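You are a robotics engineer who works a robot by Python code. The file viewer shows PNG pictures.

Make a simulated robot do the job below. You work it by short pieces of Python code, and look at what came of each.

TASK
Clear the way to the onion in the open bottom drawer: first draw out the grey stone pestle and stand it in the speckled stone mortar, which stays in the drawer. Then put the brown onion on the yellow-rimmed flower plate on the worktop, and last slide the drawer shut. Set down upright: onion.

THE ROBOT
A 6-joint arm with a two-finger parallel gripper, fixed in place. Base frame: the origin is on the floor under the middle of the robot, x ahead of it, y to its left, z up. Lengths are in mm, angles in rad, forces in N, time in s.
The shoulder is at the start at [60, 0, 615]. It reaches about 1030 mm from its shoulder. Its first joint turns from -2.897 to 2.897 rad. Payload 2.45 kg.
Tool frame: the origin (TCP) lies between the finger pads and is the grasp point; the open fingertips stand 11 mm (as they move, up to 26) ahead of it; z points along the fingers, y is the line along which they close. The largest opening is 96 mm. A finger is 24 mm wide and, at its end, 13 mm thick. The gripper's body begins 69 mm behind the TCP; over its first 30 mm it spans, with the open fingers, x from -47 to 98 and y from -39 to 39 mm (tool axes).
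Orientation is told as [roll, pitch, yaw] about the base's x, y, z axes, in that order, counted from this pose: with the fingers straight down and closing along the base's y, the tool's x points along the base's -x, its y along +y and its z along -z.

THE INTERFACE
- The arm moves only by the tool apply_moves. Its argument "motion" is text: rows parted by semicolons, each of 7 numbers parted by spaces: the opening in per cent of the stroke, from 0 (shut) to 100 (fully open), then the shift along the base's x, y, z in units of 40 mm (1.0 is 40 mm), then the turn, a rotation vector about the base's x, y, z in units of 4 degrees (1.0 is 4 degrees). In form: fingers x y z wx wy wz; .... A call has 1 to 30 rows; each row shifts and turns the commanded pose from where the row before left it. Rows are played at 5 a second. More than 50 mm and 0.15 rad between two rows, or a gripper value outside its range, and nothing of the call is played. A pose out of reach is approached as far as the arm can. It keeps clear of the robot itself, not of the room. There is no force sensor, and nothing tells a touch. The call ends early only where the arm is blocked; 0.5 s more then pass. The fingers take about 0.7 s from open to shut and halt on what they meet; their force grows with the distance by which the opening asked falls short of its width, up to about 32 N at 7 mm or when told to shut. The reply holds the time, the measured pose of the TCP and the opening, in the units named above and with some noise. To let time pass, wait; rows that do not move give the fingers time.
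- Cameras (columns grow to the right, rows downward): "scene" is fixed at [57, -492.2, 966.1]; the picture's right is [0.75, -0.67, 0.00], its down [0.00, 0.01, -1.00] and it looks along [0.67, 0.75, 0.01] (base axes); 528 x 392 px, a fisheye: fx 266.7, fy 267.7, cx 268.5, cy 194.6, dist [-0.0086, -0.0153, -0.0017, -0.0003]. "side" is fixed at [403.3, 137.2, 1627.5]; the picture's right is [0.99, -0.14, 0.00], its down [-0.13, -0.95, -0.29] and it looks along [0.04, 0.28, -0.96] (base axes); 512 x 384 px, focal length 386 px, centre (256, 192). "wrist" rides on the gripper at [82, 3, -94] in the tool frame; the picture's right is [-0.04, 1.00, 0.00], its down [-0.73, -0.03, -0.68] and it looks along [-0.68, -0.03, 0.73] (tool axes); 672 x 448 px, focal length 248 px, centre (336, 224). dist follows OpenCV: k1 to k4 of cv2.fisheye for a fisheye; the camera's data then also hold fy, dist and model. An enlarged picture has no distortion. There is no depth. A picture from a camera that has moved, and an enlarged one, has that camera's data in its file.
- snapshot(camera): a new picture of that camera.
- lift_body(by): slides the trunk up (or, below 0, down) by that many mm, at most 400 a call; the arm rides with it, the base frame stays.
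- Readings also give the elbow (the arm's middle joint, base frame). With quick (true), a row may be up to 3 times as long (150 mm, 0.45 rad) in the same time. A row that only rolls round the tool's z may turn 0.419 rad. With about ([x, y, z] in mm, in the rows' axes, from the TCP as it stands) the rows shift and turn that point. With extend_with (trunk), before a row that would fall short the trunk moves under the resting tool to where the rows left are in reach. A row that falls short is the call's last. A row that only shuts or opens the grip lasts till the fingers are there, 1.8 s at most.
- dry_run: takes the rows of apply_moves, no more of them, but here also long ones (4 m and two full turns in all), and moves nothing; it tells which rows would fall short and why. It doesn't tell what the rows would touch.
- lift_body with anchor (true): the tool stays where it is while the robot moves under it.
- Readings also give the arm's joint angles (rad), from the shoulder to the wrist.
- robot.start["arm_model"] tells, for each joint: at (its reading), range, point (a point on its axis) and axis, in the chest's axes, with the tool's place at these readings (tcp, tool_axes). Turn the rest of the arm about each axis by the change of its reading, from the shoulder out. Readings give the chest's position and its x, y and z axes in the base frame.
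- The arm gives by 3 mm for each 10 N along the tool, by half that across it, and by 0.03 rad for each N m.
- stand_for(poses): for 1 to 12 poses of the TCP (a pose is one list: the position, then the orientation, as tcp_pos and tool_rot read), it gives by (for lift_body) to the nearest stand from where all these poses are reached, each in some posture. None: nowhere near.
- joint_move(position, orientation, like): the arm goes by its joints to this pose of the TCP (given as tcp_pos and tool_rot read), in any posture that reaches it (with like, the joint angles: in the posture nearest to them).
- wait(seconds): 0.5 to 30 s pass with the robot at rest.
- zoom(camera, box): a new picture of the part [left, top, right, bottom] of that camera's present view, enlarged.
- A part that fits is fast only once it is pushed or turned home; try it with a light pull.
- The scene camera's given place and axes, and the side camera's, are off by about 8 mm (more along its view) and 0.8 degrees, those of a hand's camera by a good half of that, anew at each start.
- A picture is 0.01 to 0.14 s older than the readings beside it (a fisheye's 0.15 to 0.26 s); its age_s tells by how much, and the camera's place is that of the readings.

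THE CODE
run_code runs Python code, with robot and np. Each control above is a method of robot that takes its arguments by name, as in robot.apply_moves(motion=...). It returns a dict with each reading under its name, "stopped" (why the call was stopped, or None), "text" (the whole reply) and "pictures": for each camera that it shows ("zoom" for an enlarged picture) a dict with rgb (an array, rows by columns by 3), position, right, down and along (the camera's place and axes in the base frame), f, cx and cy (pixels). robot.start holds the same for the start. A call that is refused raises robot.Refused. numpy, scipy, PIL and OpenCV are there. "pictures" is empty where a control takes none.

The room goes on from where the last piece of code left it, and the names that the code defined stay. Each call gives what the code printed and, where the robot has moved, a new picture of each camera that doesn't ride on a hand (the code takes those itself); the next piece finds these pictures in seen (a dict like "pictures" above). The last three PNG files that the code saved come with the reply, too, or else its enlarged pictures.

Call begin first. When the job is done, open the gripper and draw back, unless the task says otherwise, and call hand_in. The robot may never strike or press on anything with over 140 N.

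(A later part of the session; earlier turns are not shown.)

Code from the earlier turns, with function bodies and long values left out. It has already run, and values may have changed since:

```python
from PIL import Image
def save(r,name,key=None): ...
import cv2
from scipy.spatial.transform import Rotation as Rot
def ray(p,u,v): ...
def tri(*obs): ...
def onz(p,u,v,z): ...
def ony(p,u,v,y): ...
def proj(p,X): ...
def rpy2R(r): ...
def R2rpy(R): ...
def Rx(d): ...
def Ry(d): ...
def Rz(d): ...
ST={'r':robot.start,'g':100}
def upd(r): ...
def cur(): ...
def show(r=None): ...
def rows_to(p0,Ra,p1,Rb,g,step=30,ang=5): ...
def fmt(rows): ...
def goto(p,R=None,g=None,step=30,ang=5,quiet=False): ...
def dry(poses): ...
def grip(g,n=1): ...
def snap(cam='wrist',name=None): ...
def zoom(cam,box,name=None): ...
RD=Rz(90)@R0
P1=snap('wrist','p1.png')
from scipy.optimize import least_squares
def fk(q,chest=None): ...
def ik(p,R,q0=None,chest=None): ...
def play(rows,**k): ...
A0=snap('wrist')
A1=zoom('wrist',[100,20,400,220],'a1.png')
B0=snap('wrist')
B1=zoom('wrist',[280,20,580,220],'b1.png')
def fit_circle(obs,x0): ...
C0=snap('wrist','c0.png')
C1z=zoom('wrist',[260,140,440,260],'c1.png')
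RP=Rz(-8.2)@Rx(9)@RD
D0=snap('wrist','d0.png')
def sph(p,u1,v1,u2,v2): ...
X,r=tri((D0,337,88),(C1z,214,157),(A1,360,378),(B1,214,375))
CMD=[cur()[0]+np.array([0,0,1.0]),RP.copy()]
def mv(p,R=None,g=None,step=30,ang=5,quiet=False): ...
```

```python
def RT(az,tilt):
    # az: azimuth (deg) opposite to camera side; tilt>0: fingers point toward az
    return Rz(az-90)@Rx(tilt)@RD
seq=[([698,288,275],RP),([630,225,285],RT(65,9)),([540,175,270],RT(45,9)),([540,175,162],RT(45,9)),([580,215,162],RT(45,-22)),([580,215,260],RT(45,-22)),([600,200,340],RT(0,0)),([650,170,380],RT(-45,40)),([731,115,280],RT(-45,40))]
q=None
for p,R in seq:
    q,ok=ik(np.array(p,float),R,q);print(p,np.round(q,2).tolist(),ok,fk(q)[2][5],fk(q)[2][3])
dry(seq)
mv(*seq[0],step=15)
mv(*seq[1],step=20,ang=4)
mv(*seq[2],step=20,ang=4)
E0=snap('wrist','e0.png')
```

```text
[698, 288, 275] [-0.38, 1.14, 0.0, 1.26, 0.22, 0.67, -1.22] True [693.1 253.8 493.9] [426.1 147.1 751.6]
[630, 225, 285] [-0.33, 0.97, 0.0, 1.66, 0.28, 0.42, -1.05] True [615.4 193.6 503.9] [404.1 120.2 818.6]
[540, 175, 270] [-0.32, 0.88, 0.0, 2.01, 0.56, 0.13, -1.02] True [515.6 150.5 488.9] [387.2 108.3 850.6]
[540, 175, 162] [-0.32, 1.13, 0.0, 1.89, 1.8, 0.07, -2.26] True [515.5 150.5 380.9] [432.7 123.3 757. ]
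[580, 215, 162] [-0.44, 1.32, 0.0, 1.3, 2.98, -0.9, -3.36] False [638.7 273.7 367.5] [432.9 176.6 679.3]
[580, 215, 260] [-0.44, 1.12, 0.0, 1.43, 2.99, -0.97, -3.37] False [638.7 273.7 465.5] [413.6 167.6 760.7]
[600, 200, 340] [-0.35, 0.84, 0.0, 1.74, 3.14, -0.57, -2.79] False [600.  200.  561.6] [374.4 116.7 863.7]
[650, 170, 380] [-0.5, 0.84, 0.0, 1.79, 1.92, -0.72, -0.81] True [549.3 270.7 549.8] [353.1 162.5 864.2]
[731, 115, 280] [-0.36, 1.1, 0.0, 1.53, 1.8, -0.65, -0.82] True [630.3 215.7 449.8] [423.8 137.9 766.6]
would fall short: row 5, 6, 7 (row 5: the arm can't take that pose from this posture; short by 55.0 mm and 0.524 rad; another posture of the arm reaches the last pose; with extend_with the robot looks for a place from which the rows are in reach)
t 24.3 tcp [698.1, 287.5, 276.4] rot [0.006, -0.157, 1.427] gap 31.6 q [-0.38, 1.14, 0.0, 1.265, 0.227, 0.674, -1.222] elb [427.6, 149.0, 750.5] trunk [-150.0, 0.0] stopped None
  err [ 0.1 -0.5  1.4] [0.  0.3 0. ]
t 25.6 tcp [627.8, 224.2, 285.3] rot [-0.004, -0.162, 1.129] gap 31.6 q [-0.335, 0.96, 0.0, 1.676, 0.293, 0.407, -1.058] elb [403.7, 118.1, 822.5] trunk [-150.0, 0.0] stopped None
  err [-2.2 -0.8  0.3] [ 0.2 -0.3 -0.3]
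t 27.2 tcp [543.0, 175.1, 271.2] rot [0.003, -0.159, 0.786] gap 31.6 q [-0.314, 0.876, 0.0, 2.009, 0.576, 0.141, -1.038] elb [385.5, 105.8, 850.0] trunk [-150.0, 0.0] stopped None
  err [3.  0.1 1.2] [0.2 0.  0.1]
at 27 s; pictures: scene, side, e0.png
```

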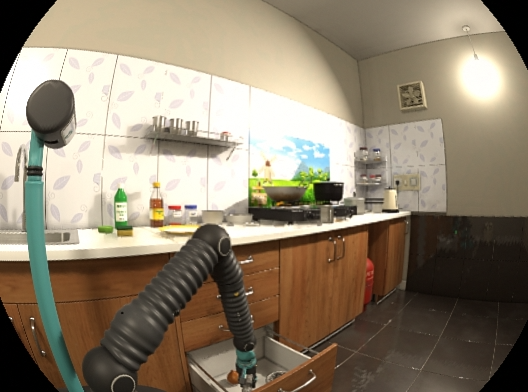

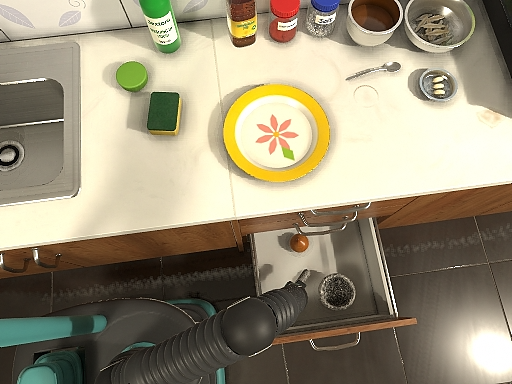

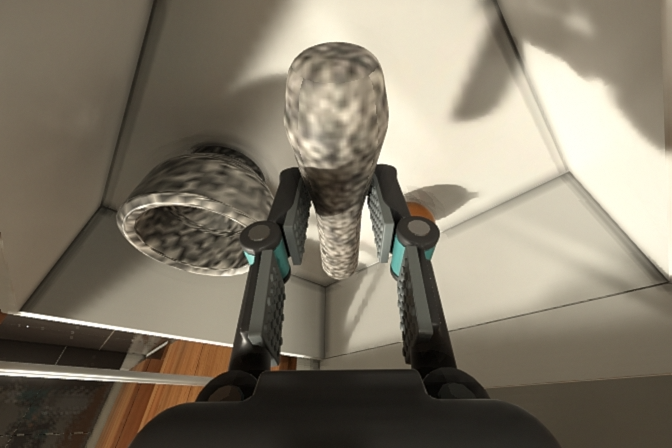

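```python
seq=[([540,175,270],RT(45,9)),([540,175,162],RT(45,9)),([580,215,162],RT(45,-22)),([580,215,260],RT(45,-22)),([600,200,340],RT(0,0)),([650,170,380],RT(-45,40)),([731,115,280],RT(-45,40)),([600,345,185],RT(90,25))]
for dz in (-80,-150):
    ch=[-0.8,0.3,614.7+dz];print(dz)
    for p,R in seq:
        q,ok=ik(np.array(p,float),R,[-.3,.9,0,1.8,0,.6,-.5],ch);print(p,np.round(q,2).tolist(),ok,fk(q,ch)[2][5],fk(q,ch)[2][3])
```

```text
-80
[540, 175, 270] [-0.32, 0.69, 0.0, 2.06, 0.28, 0.26, -0.73] True [515.6 150.5 488.9] [341.4  93.2 828.7]
[540, 175, 162] [-0.32, 0.94, 0.0, 1.99, 0.76, 0.1, -1.22] True [515.6 150.5 380.9] [400.9 112.8 747.6]
[580, 215, 162] [-0.44, 1.15, 0.0, 1.41, -0.16, 0.95, -0.23] True [638.8 273.8 367.4] [417.9 169.6 666.5]
[580, 215, 260] [-0.44, 0.97, 0.0, 1.48, -0.15, 1.06, -0.25] True [638.8 273.7 465.4] [390.2 156.5 736.6]
[600, 200, 340] [-0.35, 0.7, 0.0, 1.74, 0.0, 0.7, 0.35] True [600.1 200.  561.6] [338.3 103.3 828.4]
[650, 170, 380] [-0.5, 0.69, 0.0, 1.8, -1.09, 0.77, 2.15] True [549.3 270.7 549.8] [317.5 142.8 830.8]
[731, 115, 280] [-0.36, 0.95, 0.0, 1.6, -1.22, 0.67, 2.18] True [630.3 215.7 449.8] [397.3 127.8 744.8]
[600, 345, 185] [-0.43, 1.05, 0.0, 1.6, 0.96, 0.49, -2.0] True [600.1 251.4 385.9] [404.8 160.8 706.4]
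-150
[540, 175, 270] [-0.32, 0.55, 0.0, 2.06, 0.18, 0.4, -0.63] True [515.6 150.5 488.9] [297.3  78.7 799.2]
[540, 175, 162] [-0.32, 0.78, 0.0, 2.04, 0.37, 0.19, -0.83] True [515.6 150.5 380.9] [364.1 100.7 732.5]
[580, 215, 162] [-0.44, 1.02, 0.0, 1.47, -0.15, 1.02, -0.24] True [638.8 273.7 367.4] [398.9 160.6 648. ]
[580, 215, 260] [-0.44, 0.85, 0.0, 1.5, -0.14, 1.16, -0.26] True [638.8 273.7 465.4] [366.8 145.4 707.6]
[600, 200, 340] [-0.35, 0.59, 0.0, 1.71, 0.0, 0.84, 0.35] True [600.1 200.  561.6] [307.1  91.8 788.6]
[650, 170, 380] [-0.5, 0.57, 0.0, 1.78, -0.98, 0.84, 1.99] True [549.3 270.7 549.8] [286.4 125.6 792.4]
[731, 115, 280] [-0.36, 0.82, 0.0, 1.62, -1.11, 0.71, 2.03] True [630.3 215.7 449.8] [370.4 117.7 717.9]
[600, 345, 185] [-0.43, 0.92, 0.0, 1.65, 0.84, 0.54, -1.86] True [600.1 251.4 385.9] [380.5 149.5 686.6]
at 27 s; pictures: none, as the robot has not moved
```

```python
mv([548,182,290],RT(45,9),step=15)
r=upd(robot.lift_body(by=-148,anchor=True));print(r['text'])
CMD[0],CMD[1]=cur()[0],RT(45,9)
mv([548,182,185],step=15)
E1=snap('wrist','e1.png')
```

```text
t 28.1 tcp [550.9, 180.2, 291.6] rot [0.006, -0.158, 0.786] gap 31.6 q [-0.321, 0.838, 0.0, 1.991, 0.414, 0.188, -0.869] elb [378.5, 106.3, 861.7] trunk [-150.0, 0.0] stopped None
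  err [ 2.9 -1.8  1.6] [0.3 0.2 0.1]
clock: 30.9
tcp_pos: [550.5, 180.4, 292.1]
tool_rot: [0.006, -0.158, 0.786]
finger_gap: 31.6
joint angles: [-0.321, 0.525, 0.0, 2.021, 0.169, 0.461, -0.613]
elbow: [291.9, 79.6, 804.9]
trunk travel left (down, up): [-2.0, 148.0]
chest position: [0.0, 0.3, 468.2]
chest axes: [[1.0, 0.0, -0.0002], [0.0, 1.0, -0.0002], [0.0002, 0.0002, 1.0]]
t 32.8 tcp [549.2, 183.0, 182.1] rot [0.006, -0.158, 0.786] gap 31.6 q [-0.325, 0.747, 0.0, 2.016, 0.307, 0.25, -0.754] elb [356.8, 100.2, 744.0] trunk [-2.0, 148.0] stopped None
  err [ 1.2  1.  -2.9] [0.3 0.2 0.1]
at 33 s; pictures: scene, side, e1.png
```

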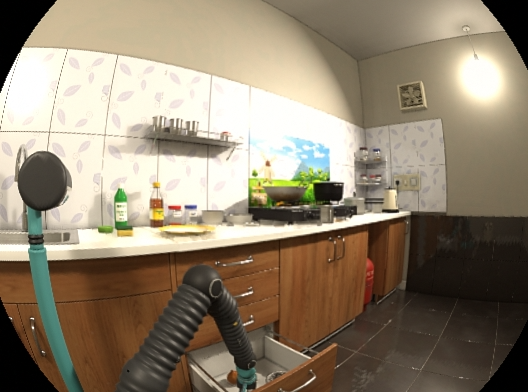

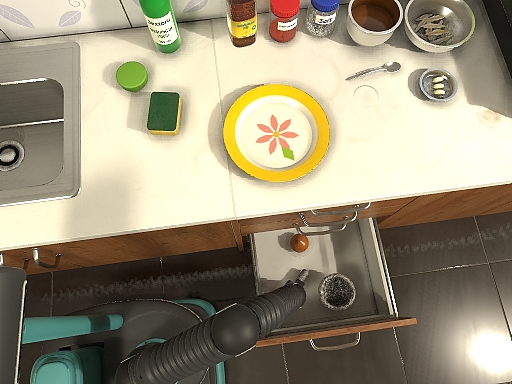

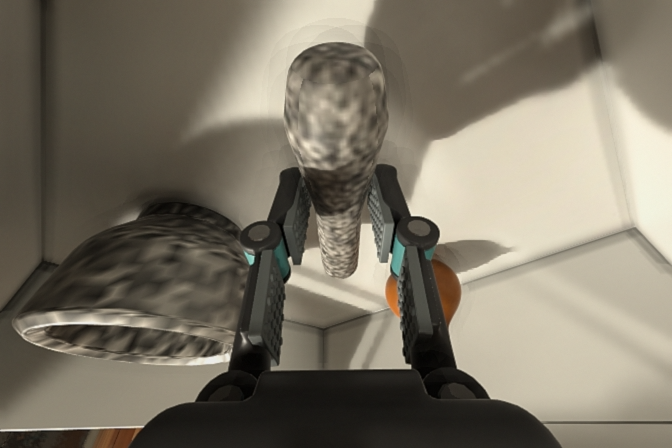

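```python
CMD[0]=np.array([548.5,183,182.3])
mv([546,181,166],step=6)
mv([546,181,161],step=3)
E2=snap('wrist','e2.png')
grip(38,2);grip(52,3)
E3=snap('wrist','e3.png')
```

```text
t 33.9 tcp [548.1, 180.2, 167.6] rot [0.006, -0.158, 0.786] gap 31.6 q [-0.323, 0.778, 0.0, 2.019, 0.356, 0.216, -0.808] elb [363.7, 103.5, 734.8] trunk [-2.0, 148.0] stopped None
  err [ 2.1 -0.8  1.6] [0.3 0.2 0.1]
t 34.7 tcp [544.8, 180.3, 163.5] rot [0.006, -0.156, 0.786] gap 31.6 q [-0.323, 0.787, 0.0, 2.019, 0.37, 0.209, -0.824] elb [365.9, 105.2, 730.1] trunk [-2.0, 148.0] stopped None
  err [-1.2 -0.7  2.5] [0.2 0.3 0.1]
t 35.7 tcp [545.0, 180.3, 163.5] rot [0.006, -0.156, 0.786] gap 36.5 q [-0.323, 0.789, 0.0, 2.019, 0.37, 0.209, -0.822] elb [365.9, 105.2, 730.1] trunk [-2.0, 148.0] stopped None
t 36.9 tcp [545.0, 180.3, 163.3] rot [0.006, -0.156, 0.786] gap 49.8 q [-0.323, 0.789, 0.0, 2.019, 0.368, 0.209, -0.822] elb [365.2, 103.5, 733.1] trunk [-2.0, 148.0] stopped None
at 37 s; pictures: scene, side, e2.png, e3.png
```

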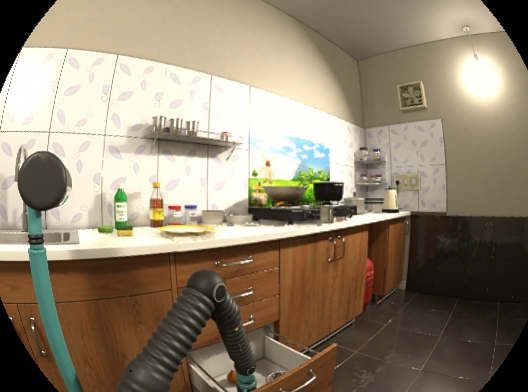

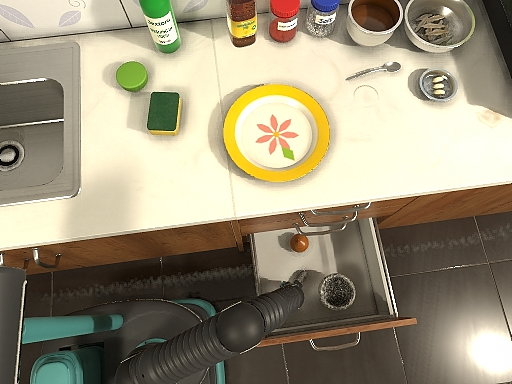

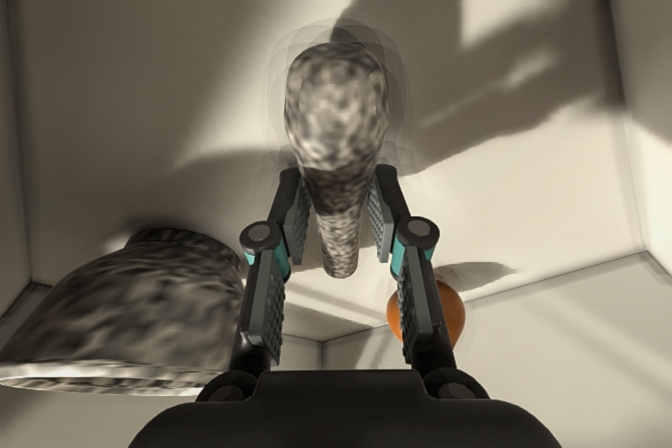

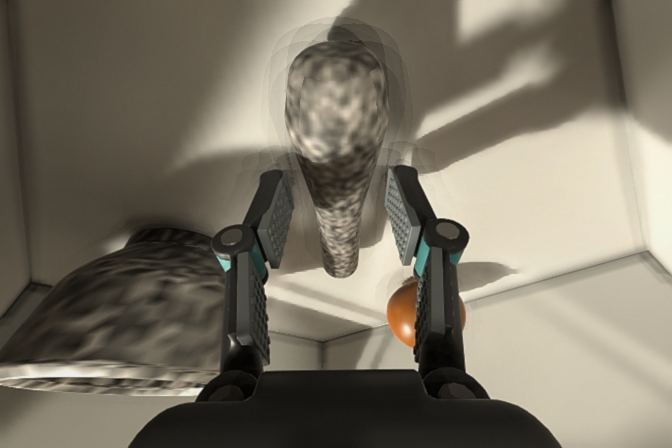

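```python
CMD[0]=np.array([545.3,180.5,162.8])
RG=RT(45,-22)
dry([([567,202,172],RT(45,-6)),([588,223,164],RG)])
mv([567,202,172],RT(45,-6),step=10,ang=3)
mv([588,223,164],RG,step=10,ang=3)
F0=snap('wrist','f0.png')
g=zoom('scene',[205,310,305,392],'g.png')
```

```text
every row is in reach
t 38.5 tcp [568.0, 201.7, 172.6] rot [-0.001, 0.1, 0.787] gap 49.8 q [-0.394, 0.86, 0.0, 1.763, -0.068, 0.613, -0.335] elb [373.9, 131.6, 710.0] trunk [-2.0, 148.0] stopped None
  err [ 1.  -0.3  0.6] [ 0.2 -0.2  0.1]
t 40.2 tcp [589.4, 223.0, 163.1] rot [0.0, 0.383, 0.785] gap 49.8 q [-0.447, 1.04, 0.0, 1.422, -0.143, 1.047, -0.244] elb [400.5, 164.0, 642.8] trunk [-2.0, 148.0] stopped None
  err [ 1.4  0.  -0.9] [ 0. -0. -0.]
at 40 s; pictures: scene, side, f0.png, g.png
```

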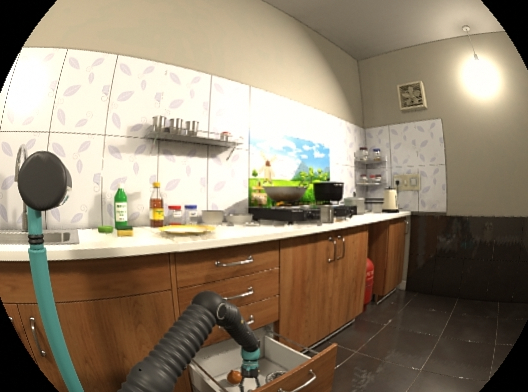

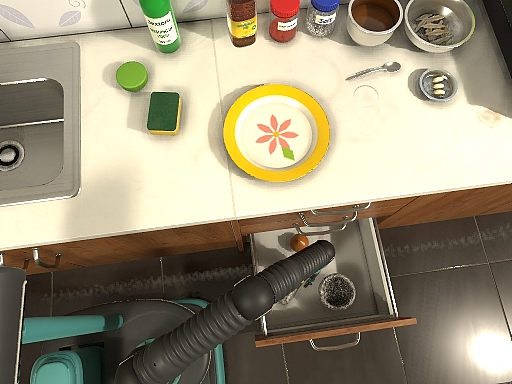

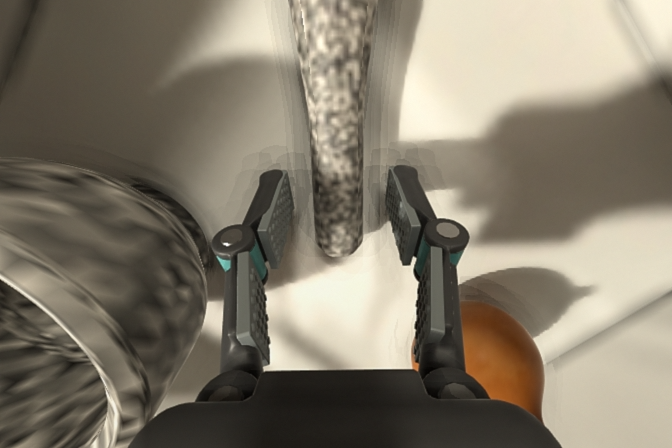

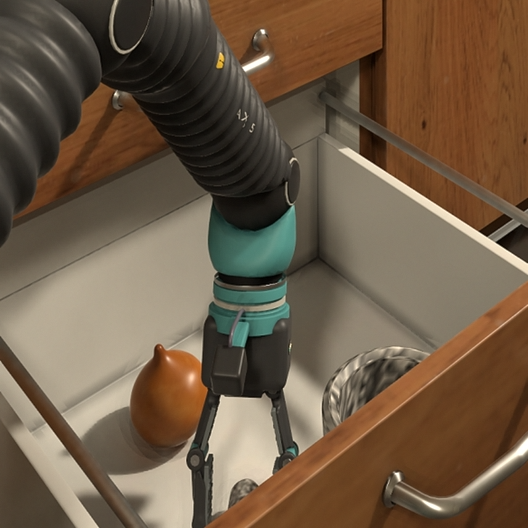

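```python
grip(38);grip(0,2)
F1=snap('wrist')
pg,Rg=cur()
H=np.array([512,147,152.])   # head centre
Ht=RG.T@(H-pg)
ax_t=RG.T@np.array([.707,.707,-0.035]);print('head in tool',Ht,ax_t)
def pose_head(Hw,az,tilt):
    R=RT(az,tilt);return np.array(Hw,float)-R@Ht,R
for Hw,az,t in [([513,148,153],45,-14),([518,150,156],40,-5),([530,160,185],30,3)]:
    mv(*pose_head(Hw,az,t),step=10,ang=2.5)
F2=snap('wrist')
Image.fromarray(np.vstack([F1['rgb'],F2['rgb']])).save('f.png')
g=zoom('scene',[205,310,305,392],'g.png')
```

```text
t 40.9 tcp [588.8, 223.8, 164.8] rot [0.0, 0.385, 0.787] gap 36.6 q [-0.447, 1.038, 0.0, 1.421, -0.143, 1.049, -0.243] elb [400.5, 164.0, 642.8] trunk [-2.0, 148.0] stopped None
t 41.9 tcp [588.9, 223.8, 164.6] rot [0.001, 0.383, 0.784] gap 27.3 q [-0.447, 1.038, 0.0, 1.421, -0.143, 1.049, -0.243] elb [400.5, 164.0, 642.8] trunk [-2.0, 148.0] stopped None
head in tool [96.   0.1 52.4] [-0.9  0.  -0.3]
t 43.2 tcp [589.4, 223.8, 180.8] rot [0.005, 0.247, 0.788] gap 27.3 q [-0.431, 0.946, 0.0, 1.546, -0.103, 0.883, -0.283] elb [387.8, 147.7, 676.7] trunk [-2.0, 148.0] stopped None
  err [1.5 1.  0.2] [0.1 0.3 0.1]
t 44.6 tcp [595.1, 213.9, 199.9] rot [0.004, 0.089, 0.696] gap 27.3 q [-0.389, 0.852, 0.0, 1.672, -0.035, 0.705, -0.279] elb [370.7, 131.2, 709.7] trunk [-2.0, 148.0] stopped None
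  err [ 0.3 -0.5  0.1] [ 0.1  0.2 -0.1]
t 46.2 tcp [610.4, 206.6, 242.7] rot [0.0, -0.052, 0.523] gap 27.3 q [-0.356, 0.745, 0.0, 1.742, 0.016, 0.602, -0.18] elb [350.5, 107.0, 743.9] trunk [-2.0, 148.0] stopped None
  err [-0.3  0.1  0.3] [-0.  0. -0.]
at 46 s; pictures: scene, side, f.png, g.png
```

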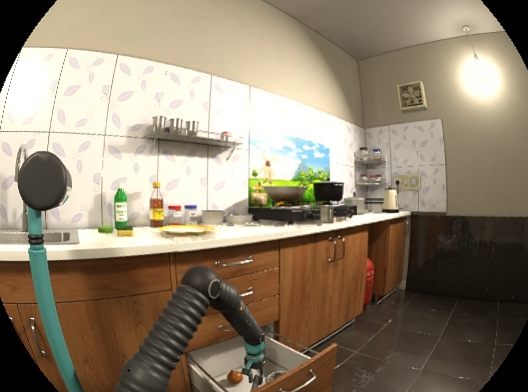

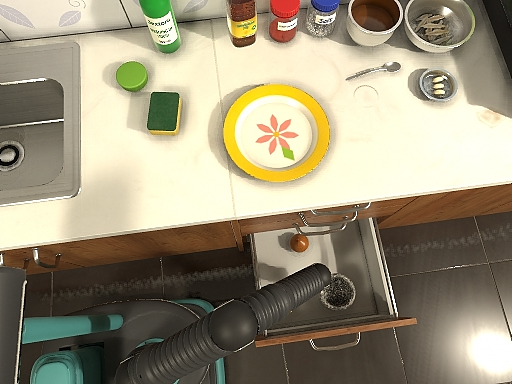

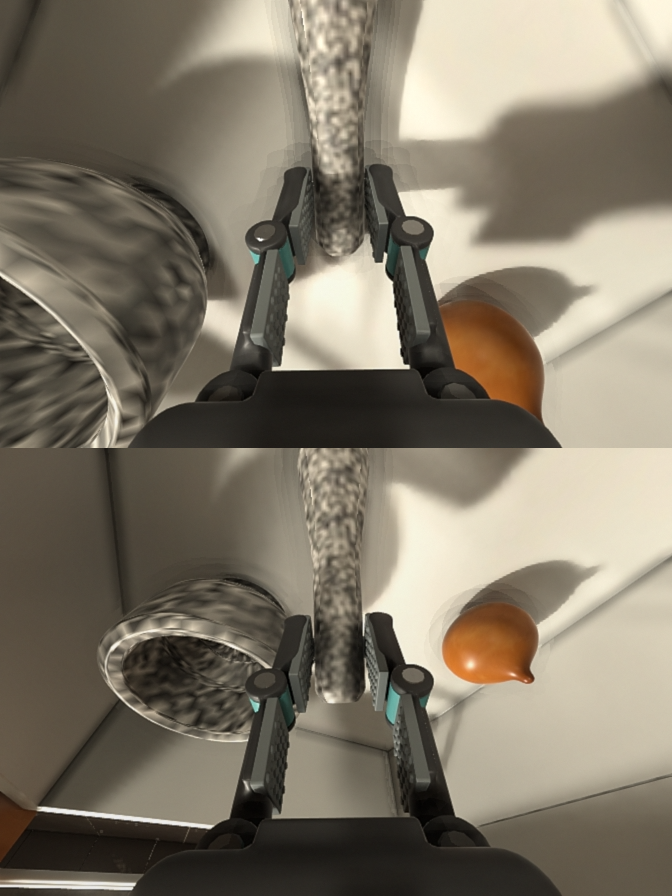

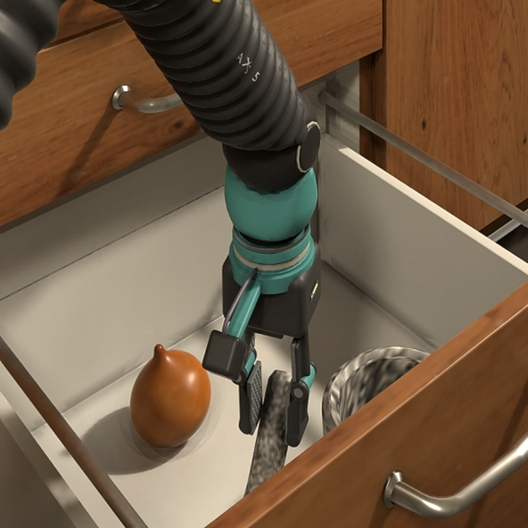

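```python
Hd=np.array([548,171,153.]);u30=np.array([np.cos(np.radians(30)),np.sin(np.radians(30)),0])
for el in (55,65,75):
    piv=Hd+102*(np.cos(np.radians(el))*u30+np.array([0,0,np.sin(np.radians(el))]))
    mv(piv+[0,0,18],RT(30,0),step=8,quiet=True)
show()
F3=snap('wrist')
mv(CMD[0]+[0,0,45],step=8)
F4=snap('wrist')
Image.fromarray(np.vstack([F3['rgb'],F4['rgb']])).save('f.png')
G=zoom('scene',[205,310,305,392],'g.png')
```

```text
t 49.0 tcp [573.0, 183.8, 270.3] rot [0.001, 0.002, 0.522] gap 27.3 q [-0.346, 0.644, 0.0, 1.854, 0.0, 0.644, -0.176] elb [325.0, 95.2, 776.8] trunk [-2.0, 148.0] stopped None
t 50.6 tcp [572.2, 185.4, 314.1] rot [0.001, 0.002, 0.522] gap 27.3 q [-0.347, 0.571, 0.0, 1.838, 0.0, 0.735, -0.173] elb [302.1, 87.1, 796.4] trunk [-2.0, 148.0] stopped None
  err [ 1.3  1.2 -0.4] [-0.   0.1 -0.1]
at 51 s; pictures: scene, side, f.png, g.png
```

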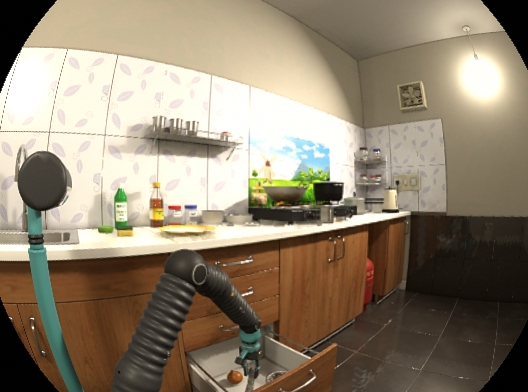

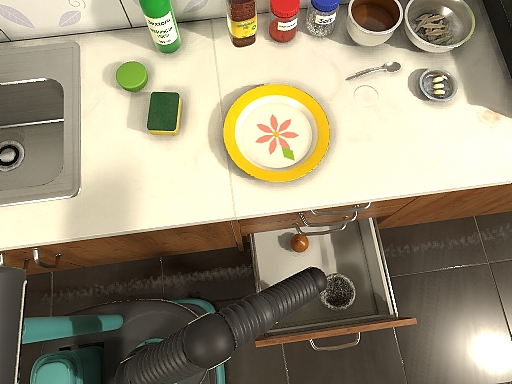

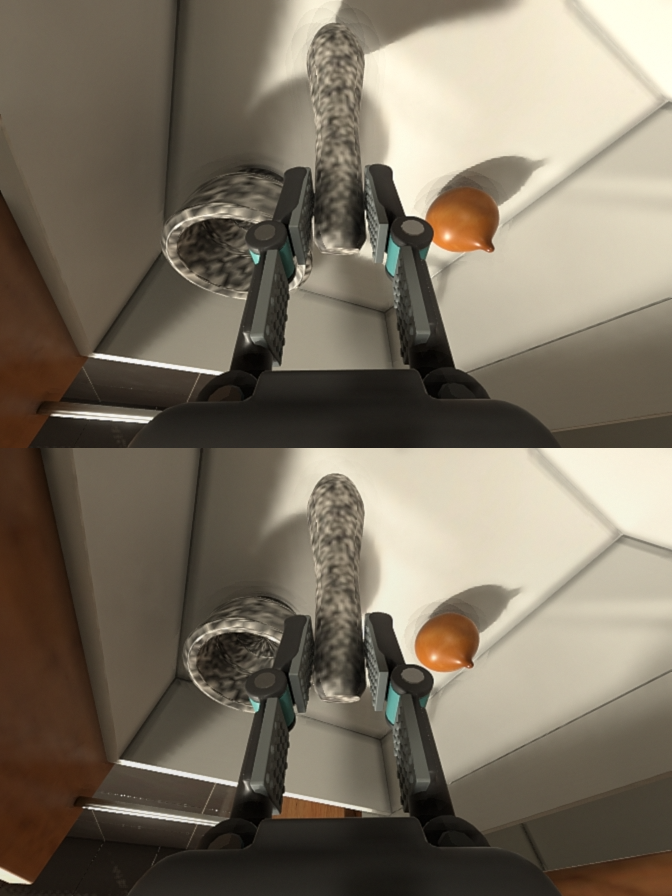

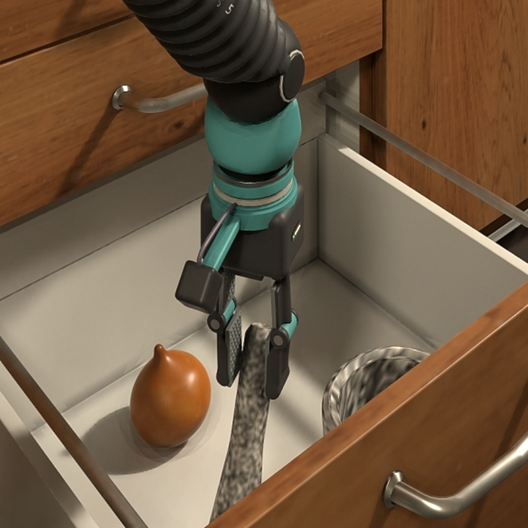

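```python
print('ring1',fit_circle([(A1,[(269,200),(310,152),(325,258),(285,243),(278,170)]),(B1,[(169,200),(266,197),(215,253),(222,144),(250,235)])],[699,147,165,28]))
print('ring2',fit_circle([(A1,[(230,185),(275,120),(305,284),(250,250)]),(B1,[(300,195),(235,113),(225,281),(280,250)])],[699,147,190,40]))
def totool(p_,P,R,u,v):
    o,d=ray(p_,u,v);return R.T@(o-P),R.T@d
def head_est(p_,u1,v1,u2,v2,dia=38.3):
    P,R=cur();o,d,s_=sph(p_,u1,v1,u2,v2);X=o+d*dia/2/s_
    return X,R.T@(X-P)
mv([575,185,380],RT(20,8),step=12,ang=3)
F5=snap('wrist','f5.png')
F6=zoom('wrist',[246,10,426,130],'f6.png')
G=zoom('scene',[205,310,305,392],'g.png')
```

```text
ring1 (array([699.4, 146.9, 160.1,  32.1]), np.float64(0.7819686861234252))
ring2 (array([698.4, 146.1, 180.4,  48. ]), np.float64(0.971807543246291))
t 52.2 tcp [576.0, 186.3, 381.3] rot [0.007, -0.135, 0.348] gap 27.3 q [-0.344, 0.422, 0.0, 1.885, 0.01, 0.698, -0.014] elb [255.7, 68.3, 828.8] trunk [-2.0, 148.0] stopped None
  err [1.  1.3 1.3] [ 0.3  0.4 -0. ]
at 52 s; pictures: scene, side, f5.png, f6.png, g.png
```

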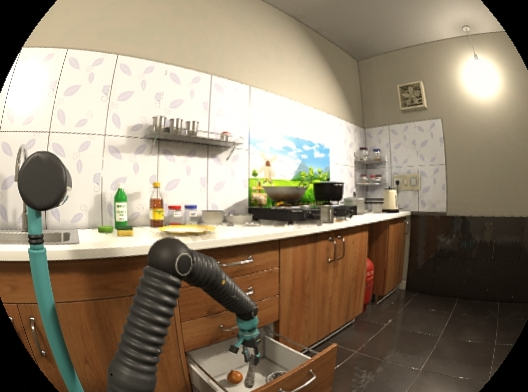

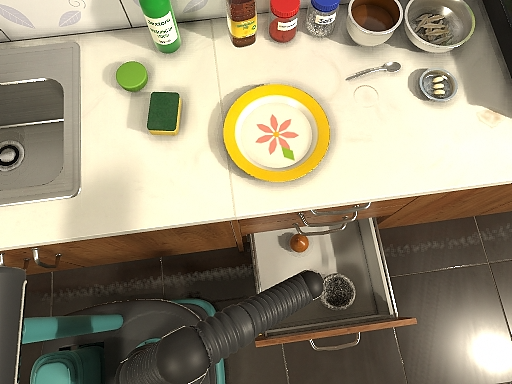

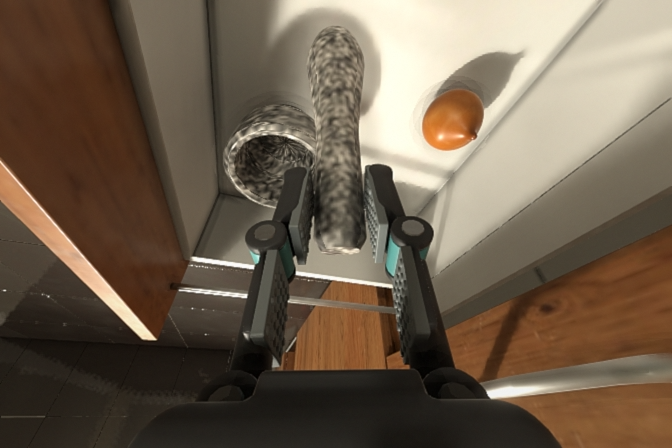

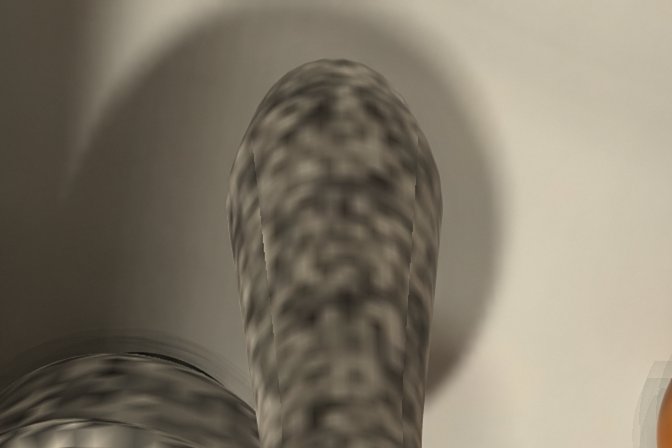

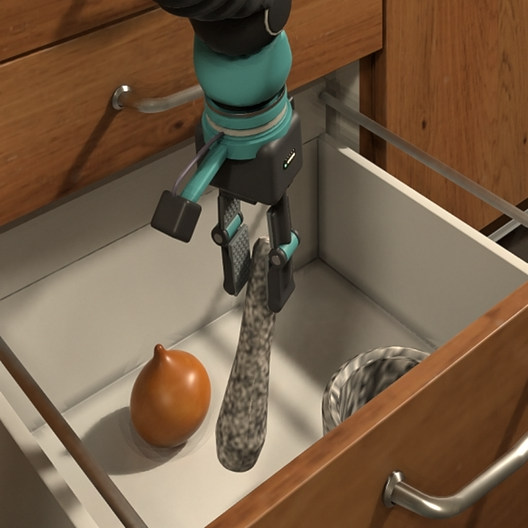

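```python
P,R=cur()
print(head_est(F6,227,200,442,200))
for t in [(0,20,24),(0,-20,24),(82,3,-94)]: print(proj(G,P+R@np.array(t)))
off=np.array([255.5,301])-proj(G,P+R@np.array([0,0,24.]));print(off)
for nm,(u,v) in dict(tip=(238,467),head=(242,437),top=(262,241)).items():
    o,d=totool(G,P,R,u-off[0],v-off[1]);X=o-d*o[1]/d[1];print(nm,X)
print(tri((G,242-off[0],437-off[1]),(F6,335,200)))
o,d=totool(F6,P,R,335,59);print(o,d*100)
```

```text
(array([543., 177., 277.]), array([47.9,  1.8, 98.8]))
[234.4 274.2]
[277.5 291.9]
[179.2 218. ]
[-0.2 18. ]
tip [ 38.4   0.  131.8]
head [ 30.5  -0.  113.7]
top [-14.6   0.  -16.1]
(array([549.6, 175.1, 273. ]), array([5.8, 5.8]))
[ 81.6   3.4 -95.5] [-7.2 -0.4 99.7]
at 52 s; pictures: none, as the robot has not moved
```

```python
Ht=np.array([46,1,109.])
MC=np.array([699.2,146.7,0])
mv(*pose_head([701,147,275],20,8),step=15)
F7=snap('wrist')
mv(*pose_head([701,147,215],20,8),step=10)
F8=snap('wrist')
Image.fromarray(np.vstack([F7['rgb'],F8['rgb']])).save('f.png')
G=zoom('scene',[225,320,305,392],'g.png')
S=zoom('side',[300,255,380,315],'s.png')
```

```text
t 54.8 tcp [729.8, 156.3, 388.9] rot [0.002, -0.145, 0.351] gap 27.3 q [-0.223, 0.707, 0.0, 1.363, 0.026, 0.929, -0.141] elb [348.1, 64.8, 756.4] trunk [-2.0, 148.0] stopped None
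  err [-0.1 -0.2 -0.4] [ 0.2 -0.3  0.1]
t 56.4 tcp [730.8, 157.1, 331.0] rot [0.0, -0.147, 0.351] gap 27.3 q [-0.223, 0.771, 0.0, 1.41, 0.03, 0.815, -0.145] elb [369.1, 69.0, 735.9] trunk [-2.0, 148.0] stopped None
  err [0.9 0.6 1.7] [ 0.1 -0.4  0.1]
at 56 s; pictures: scene, side, f.png, g.png, s.png
```

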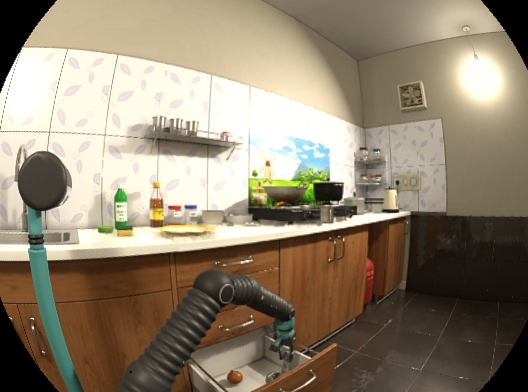

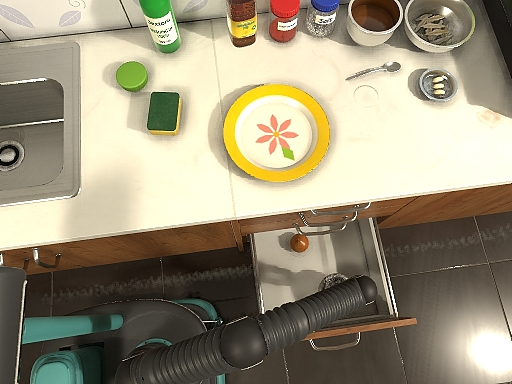

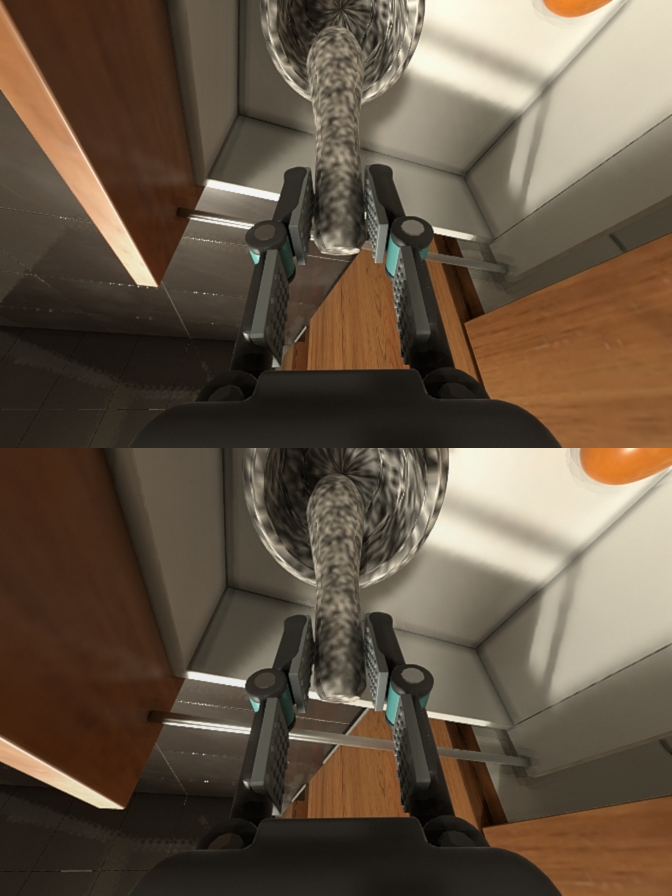

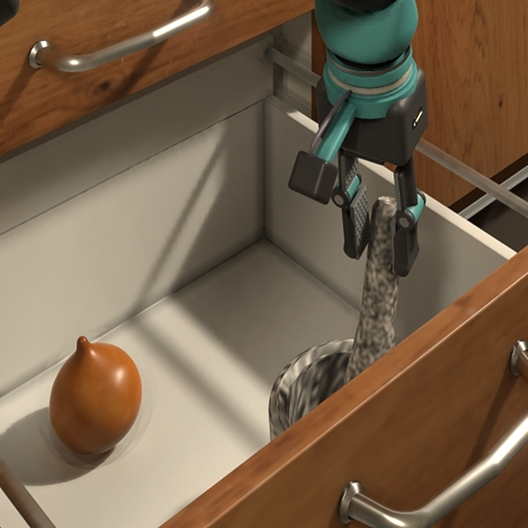

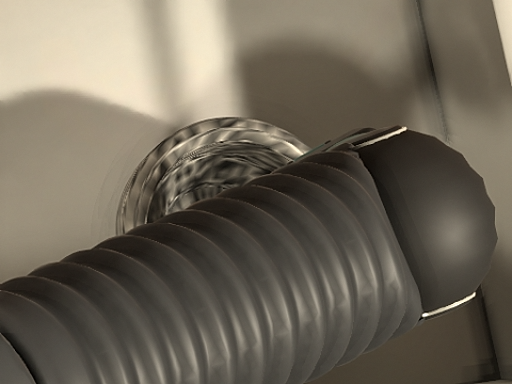

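```python
def shift(pa,pb,box,m=12):
    l,t,r_,b_=box
    A=cv2.cvtColor(pa['rgb'],cv2.COLOR_RGB2GRAY).astype(np.float32);B=cv2.cvtColor(pb['rgb'],cv2.COLOR_RGB2GRAY).astype(np.float32)
    hp=lambda I:cv2.GaussianBlur(I,(0,0),0.8)-cv2.GaussianBlur(I,(0,0),6)
    A,B=hp(A),hp(B)
    res=cv2.matchTemplate(B[t-m:b_+m,l-m:r_+m],A[t:b_,l:r_],cv2.TM_CCOEFF_NORMED)
    y,x=np.unravel_index(res.argmax(),res.shape)
    def sub(a,b,c): return 0.5*(a-c)/(a-2*b+c)
    dx=sub(*res[y,x-1:x+2]) if 0<x<2*m else 0; dy=sub(*res[y-1:y+2,x]) if 0<y<2*m else 0
    return round(float(x-m+dx),1),round(float(y-m+dy),1),round(float(res.max()),2)
mv(*pose_head([700,149,190],20,3),step=8,ang=2)
ref=snap('wrist')
for z in (184,181,178,176,174,172,170):
    mv(*pose_head([700,149,z],20,3),step=3,quiet=True)
    w=snap('wrist');sh=shift(ref,w,(320,45,352,100));print(z,cur()[0],CMD[0],sh,shift(ref,w,(322,190,355,240)))
    if abs(sh[1])>0.9: break
Image.fromarray(np.vstack([ref['rgb'],w['rgb']])).save('f.png')
```

```text
t 57.6 tcp [738.3, 161.1, 303.1] rot [0.0, -0.061, 0.349] gap 27.3 q [-0.232, 0.867, 0.0, 1.299, 0.009, 0.916, -0.124] elb [392.8, 82.0, 704.5] trunk [-2.0, 148.0] stopped None
  err [ 0.2 -0.7  1.8] [ 0.2 -0.5 -0. ]
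184 [738.2 161.1 295.6] [738.1 161.8 295.3] (-0.0, 0.0, 1.0) (0.0, -0.0, 1.0)
181 [738.9 160.8 291.8] [738.1 161.8 292.3] (-0.0, 0.0, 1.0) (0.0, -0.0, 1.0)
178 [738.2 161.9 289.4] [738.1 161.8 289.3] (-0.0, 0.0, 0.99) (0.0, -0.0, 1.0)
176 [738.3 161.1 287.4] [738.1 161.8 287.3] (-0.0, 0.0, 0.99) (0.0, 0.0, 1.0)
174 [738.4 161.2 287.3] [738.1 161.8 285.3] (-0.0, 0.0, 0.99) (0.0, -0.0, 1.0)
172 [740.2 160.2 286.5] [738.1 161.8 283.3] (-0.0, -0.4, 0.98) (0.0, 0.1, 1.0)
170 [741.1 162.7 286.1] [738.1 161.8 281.3] (-0.1, -1.2, 0.98) (0.1, 0.4, 0.99)
at 61 s; pictures: scene, side, f.png
```

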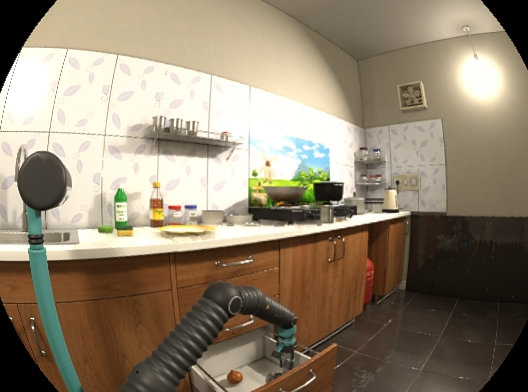

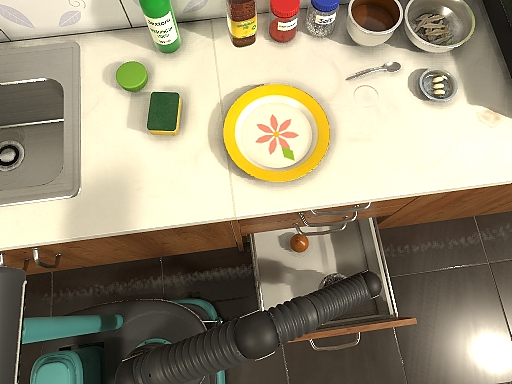

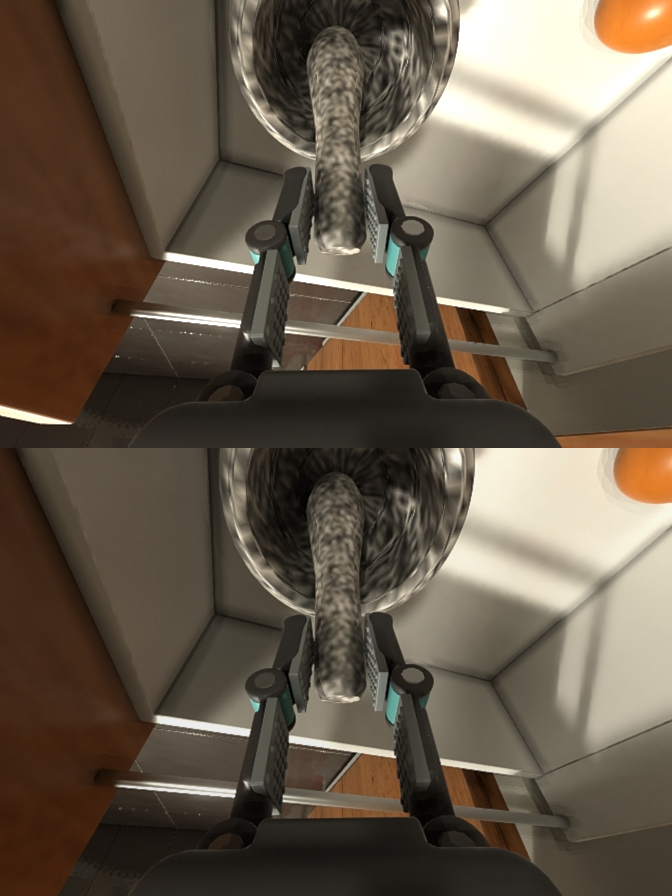

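```python
pts=[(221,35),(473,30),(240,110),(290,161),(400,155),(455,100)]
def fc(p,pts,z,r0=64):
    s=least_squares(lambda x:[np.hypot(*(onz(p,u,v,z)[:2]-x[:2]))-x[2] for u,v in pts],[699,147,r0]);return s.x,np.std(s.fun)
print(fc(w,pts,224))
mv(*pose_head([700,149,178],20,3),step=4,quiet=True)
mv(*pose_head([699,152,178],20,0),step=4,ang=1.5,quiet=True)
ref=snap('wrist')
for t in (-2,-4,-5.5,-7,-8.5):
    mv(*pose_head([699,152,177],20,t),step=3,ang=1.5,quiet=True)
    w=snap('wrist');sh=shift(ref,w,(320,45,352,100));print(t,cur()[0],CMD[0],sh)
    if abs(sh[1])>0.5: break
Image.fromarray(np.vstack([ref['rgb'],w['rgb']])).save('f.png')
G=zoom('scene',[235,320,315,392],'g.png')
```

```text
(array([693.3, 151.4,  64.2]), np.float64(0.9792717881343851))
-2 [748.  167.8 282.6] [746.1 168.1 284.3] (0.0, 0.7, 0.98)
at 64 s; pictures: scene, side, f.png, g.png
```

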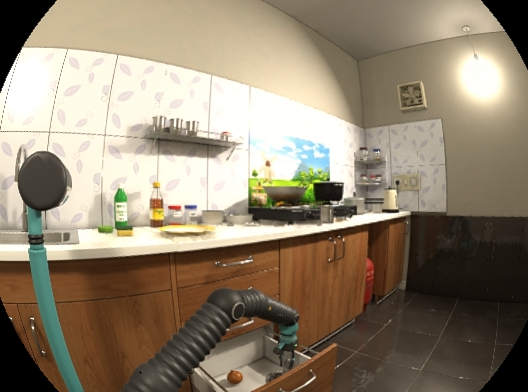

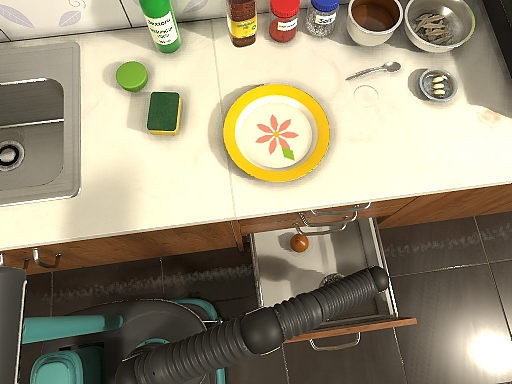

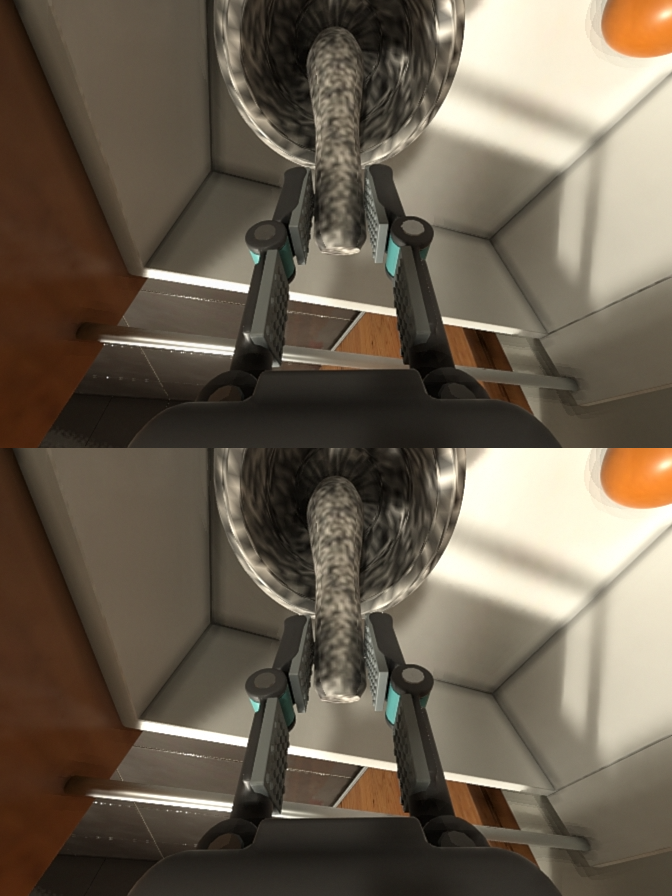

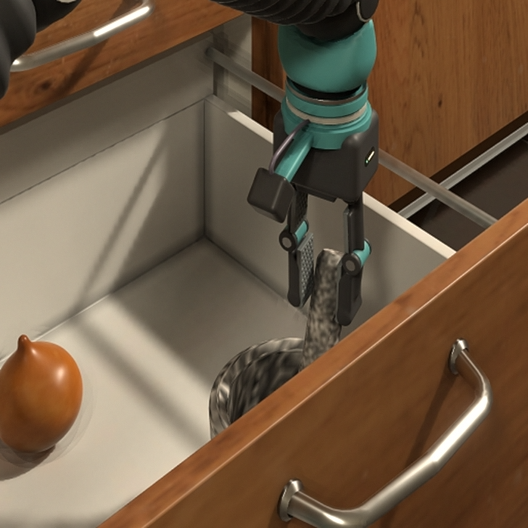

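```python
grip(33,3)
a_=snap('wrist')
grip(45,2);grip(62,3)
r=upd(robot.wait(seconds=1.0))
b_=snap('wrist')
Image.fromarray(np.vstack([a_['rgb'],b_['rgb']])).save('f.png')
G=zoom('scene',[235,320,315,392],'g.png')
```

```text
t 64.7 tcp [747.8, 168.0, 282.4] rot [0.002, 0.033, 0.35] gap 31.7 q [-0.239, 0.969, 0.0, 1.147, -0.002, 1.061, -0.11] elb [415.3, 87.1, 667.5] trunk [-2.0, 148.0] stopped None
t 65.7 tcp [747.8, 168.1, 282.2] rot [0.003, 0.034, 0.35] gap 42.8 q [-0.239, 0.969, 0.0, 1.147, -0.002, 1.061, -0.11] elb [415.3, 87.1, 667.5] trunk [-2.0, 148.0] stopped None
t 66.9 tcp [747.1, 167.8, 283.0] rot [0.003, 0.034, 0.35] gap 59.8 q [-0.239, 0.969, 0.0, 1.147, -0.002, 1.061, -0.11] elb [415.3, 87.1, 667.5] trunk [-2.0, 148.0] stopped None
at 68 s; pictures: scene, side, f.png, g.png
```

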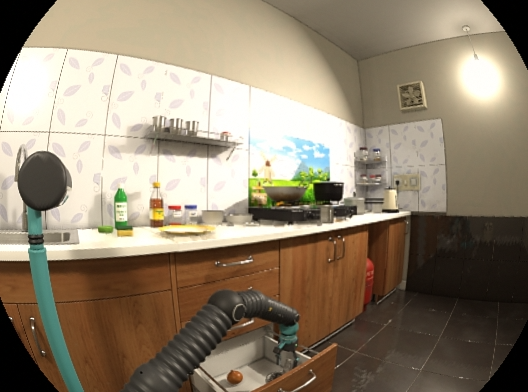

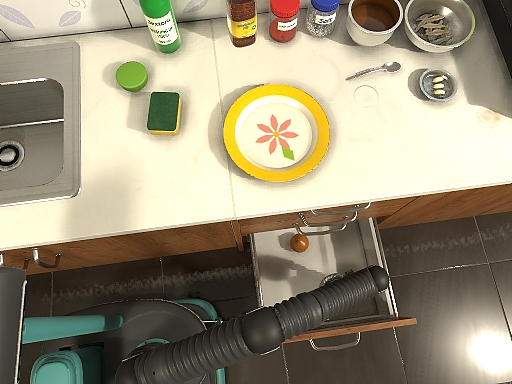

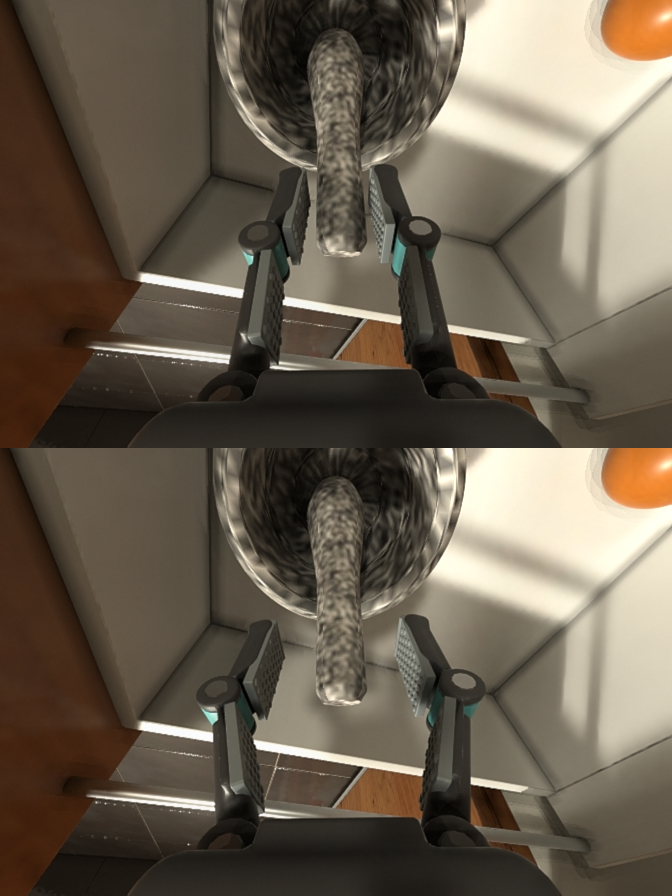

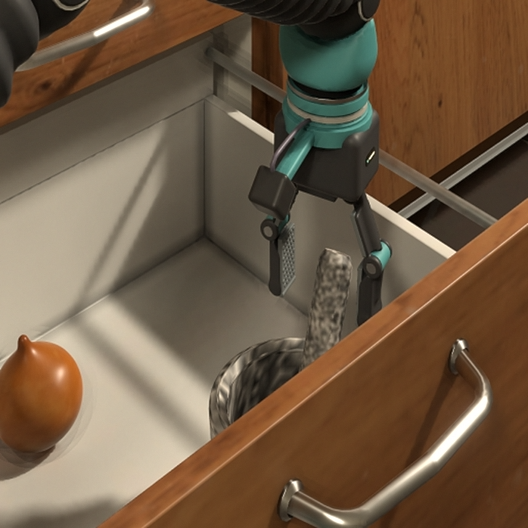

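```python
mv(CMD[0]+[0,0,90],step=15)
mv([640,190,420],RT(60,0),step=25)
Z=zoom('side',[205,75,349,190],'s.png')
Zs=zoom('scene',[145,205,235,255],'g.png')
side0=robot.start['pictures']['side']
print(tri((side0,277,133),(P1,577,268)))
Image.fromarray(cv2.resize(P1['rgb'][200:340,500:672],None,fx=4,fy=4,interpolation=cv2.INTER_CUBIC)).save('p1z.png')
```

```text
t 69.6 tcp [748.4, 164.9, 375.3] rot [0.001, 0.033, 0.35] gap 59.8 q [-0.237, 0.869, 0.0, 1.089, -0.002, 1.216, -0.113] elb [394.9, 80.0, 705.4] trunk [-2.0, 148.0] stopped None
  err [ 2.3 -3.2  1. ] [ 0.1 -0.1  0.1]
t 71.8 tcp [638.9, 188.6, 419.0] rot [0.003, -0.007, 1.047] gap 59.8 q [-0.312, 0.56, 0.0, 1.532, 0.009, 1.047, -0.74] elb [302.3, 78.8, 796.1] trunk [-2.0, 148.0] stopped None
  err [-1.1 -1.4 -1. ] [ 0.4 -0.1 -0. ]
(array([497.8, 505.1, 830.3]), array([4.6, 4.6]))
at 72 s; pictures: scene, side, s.png, g.png, p1z.png
```

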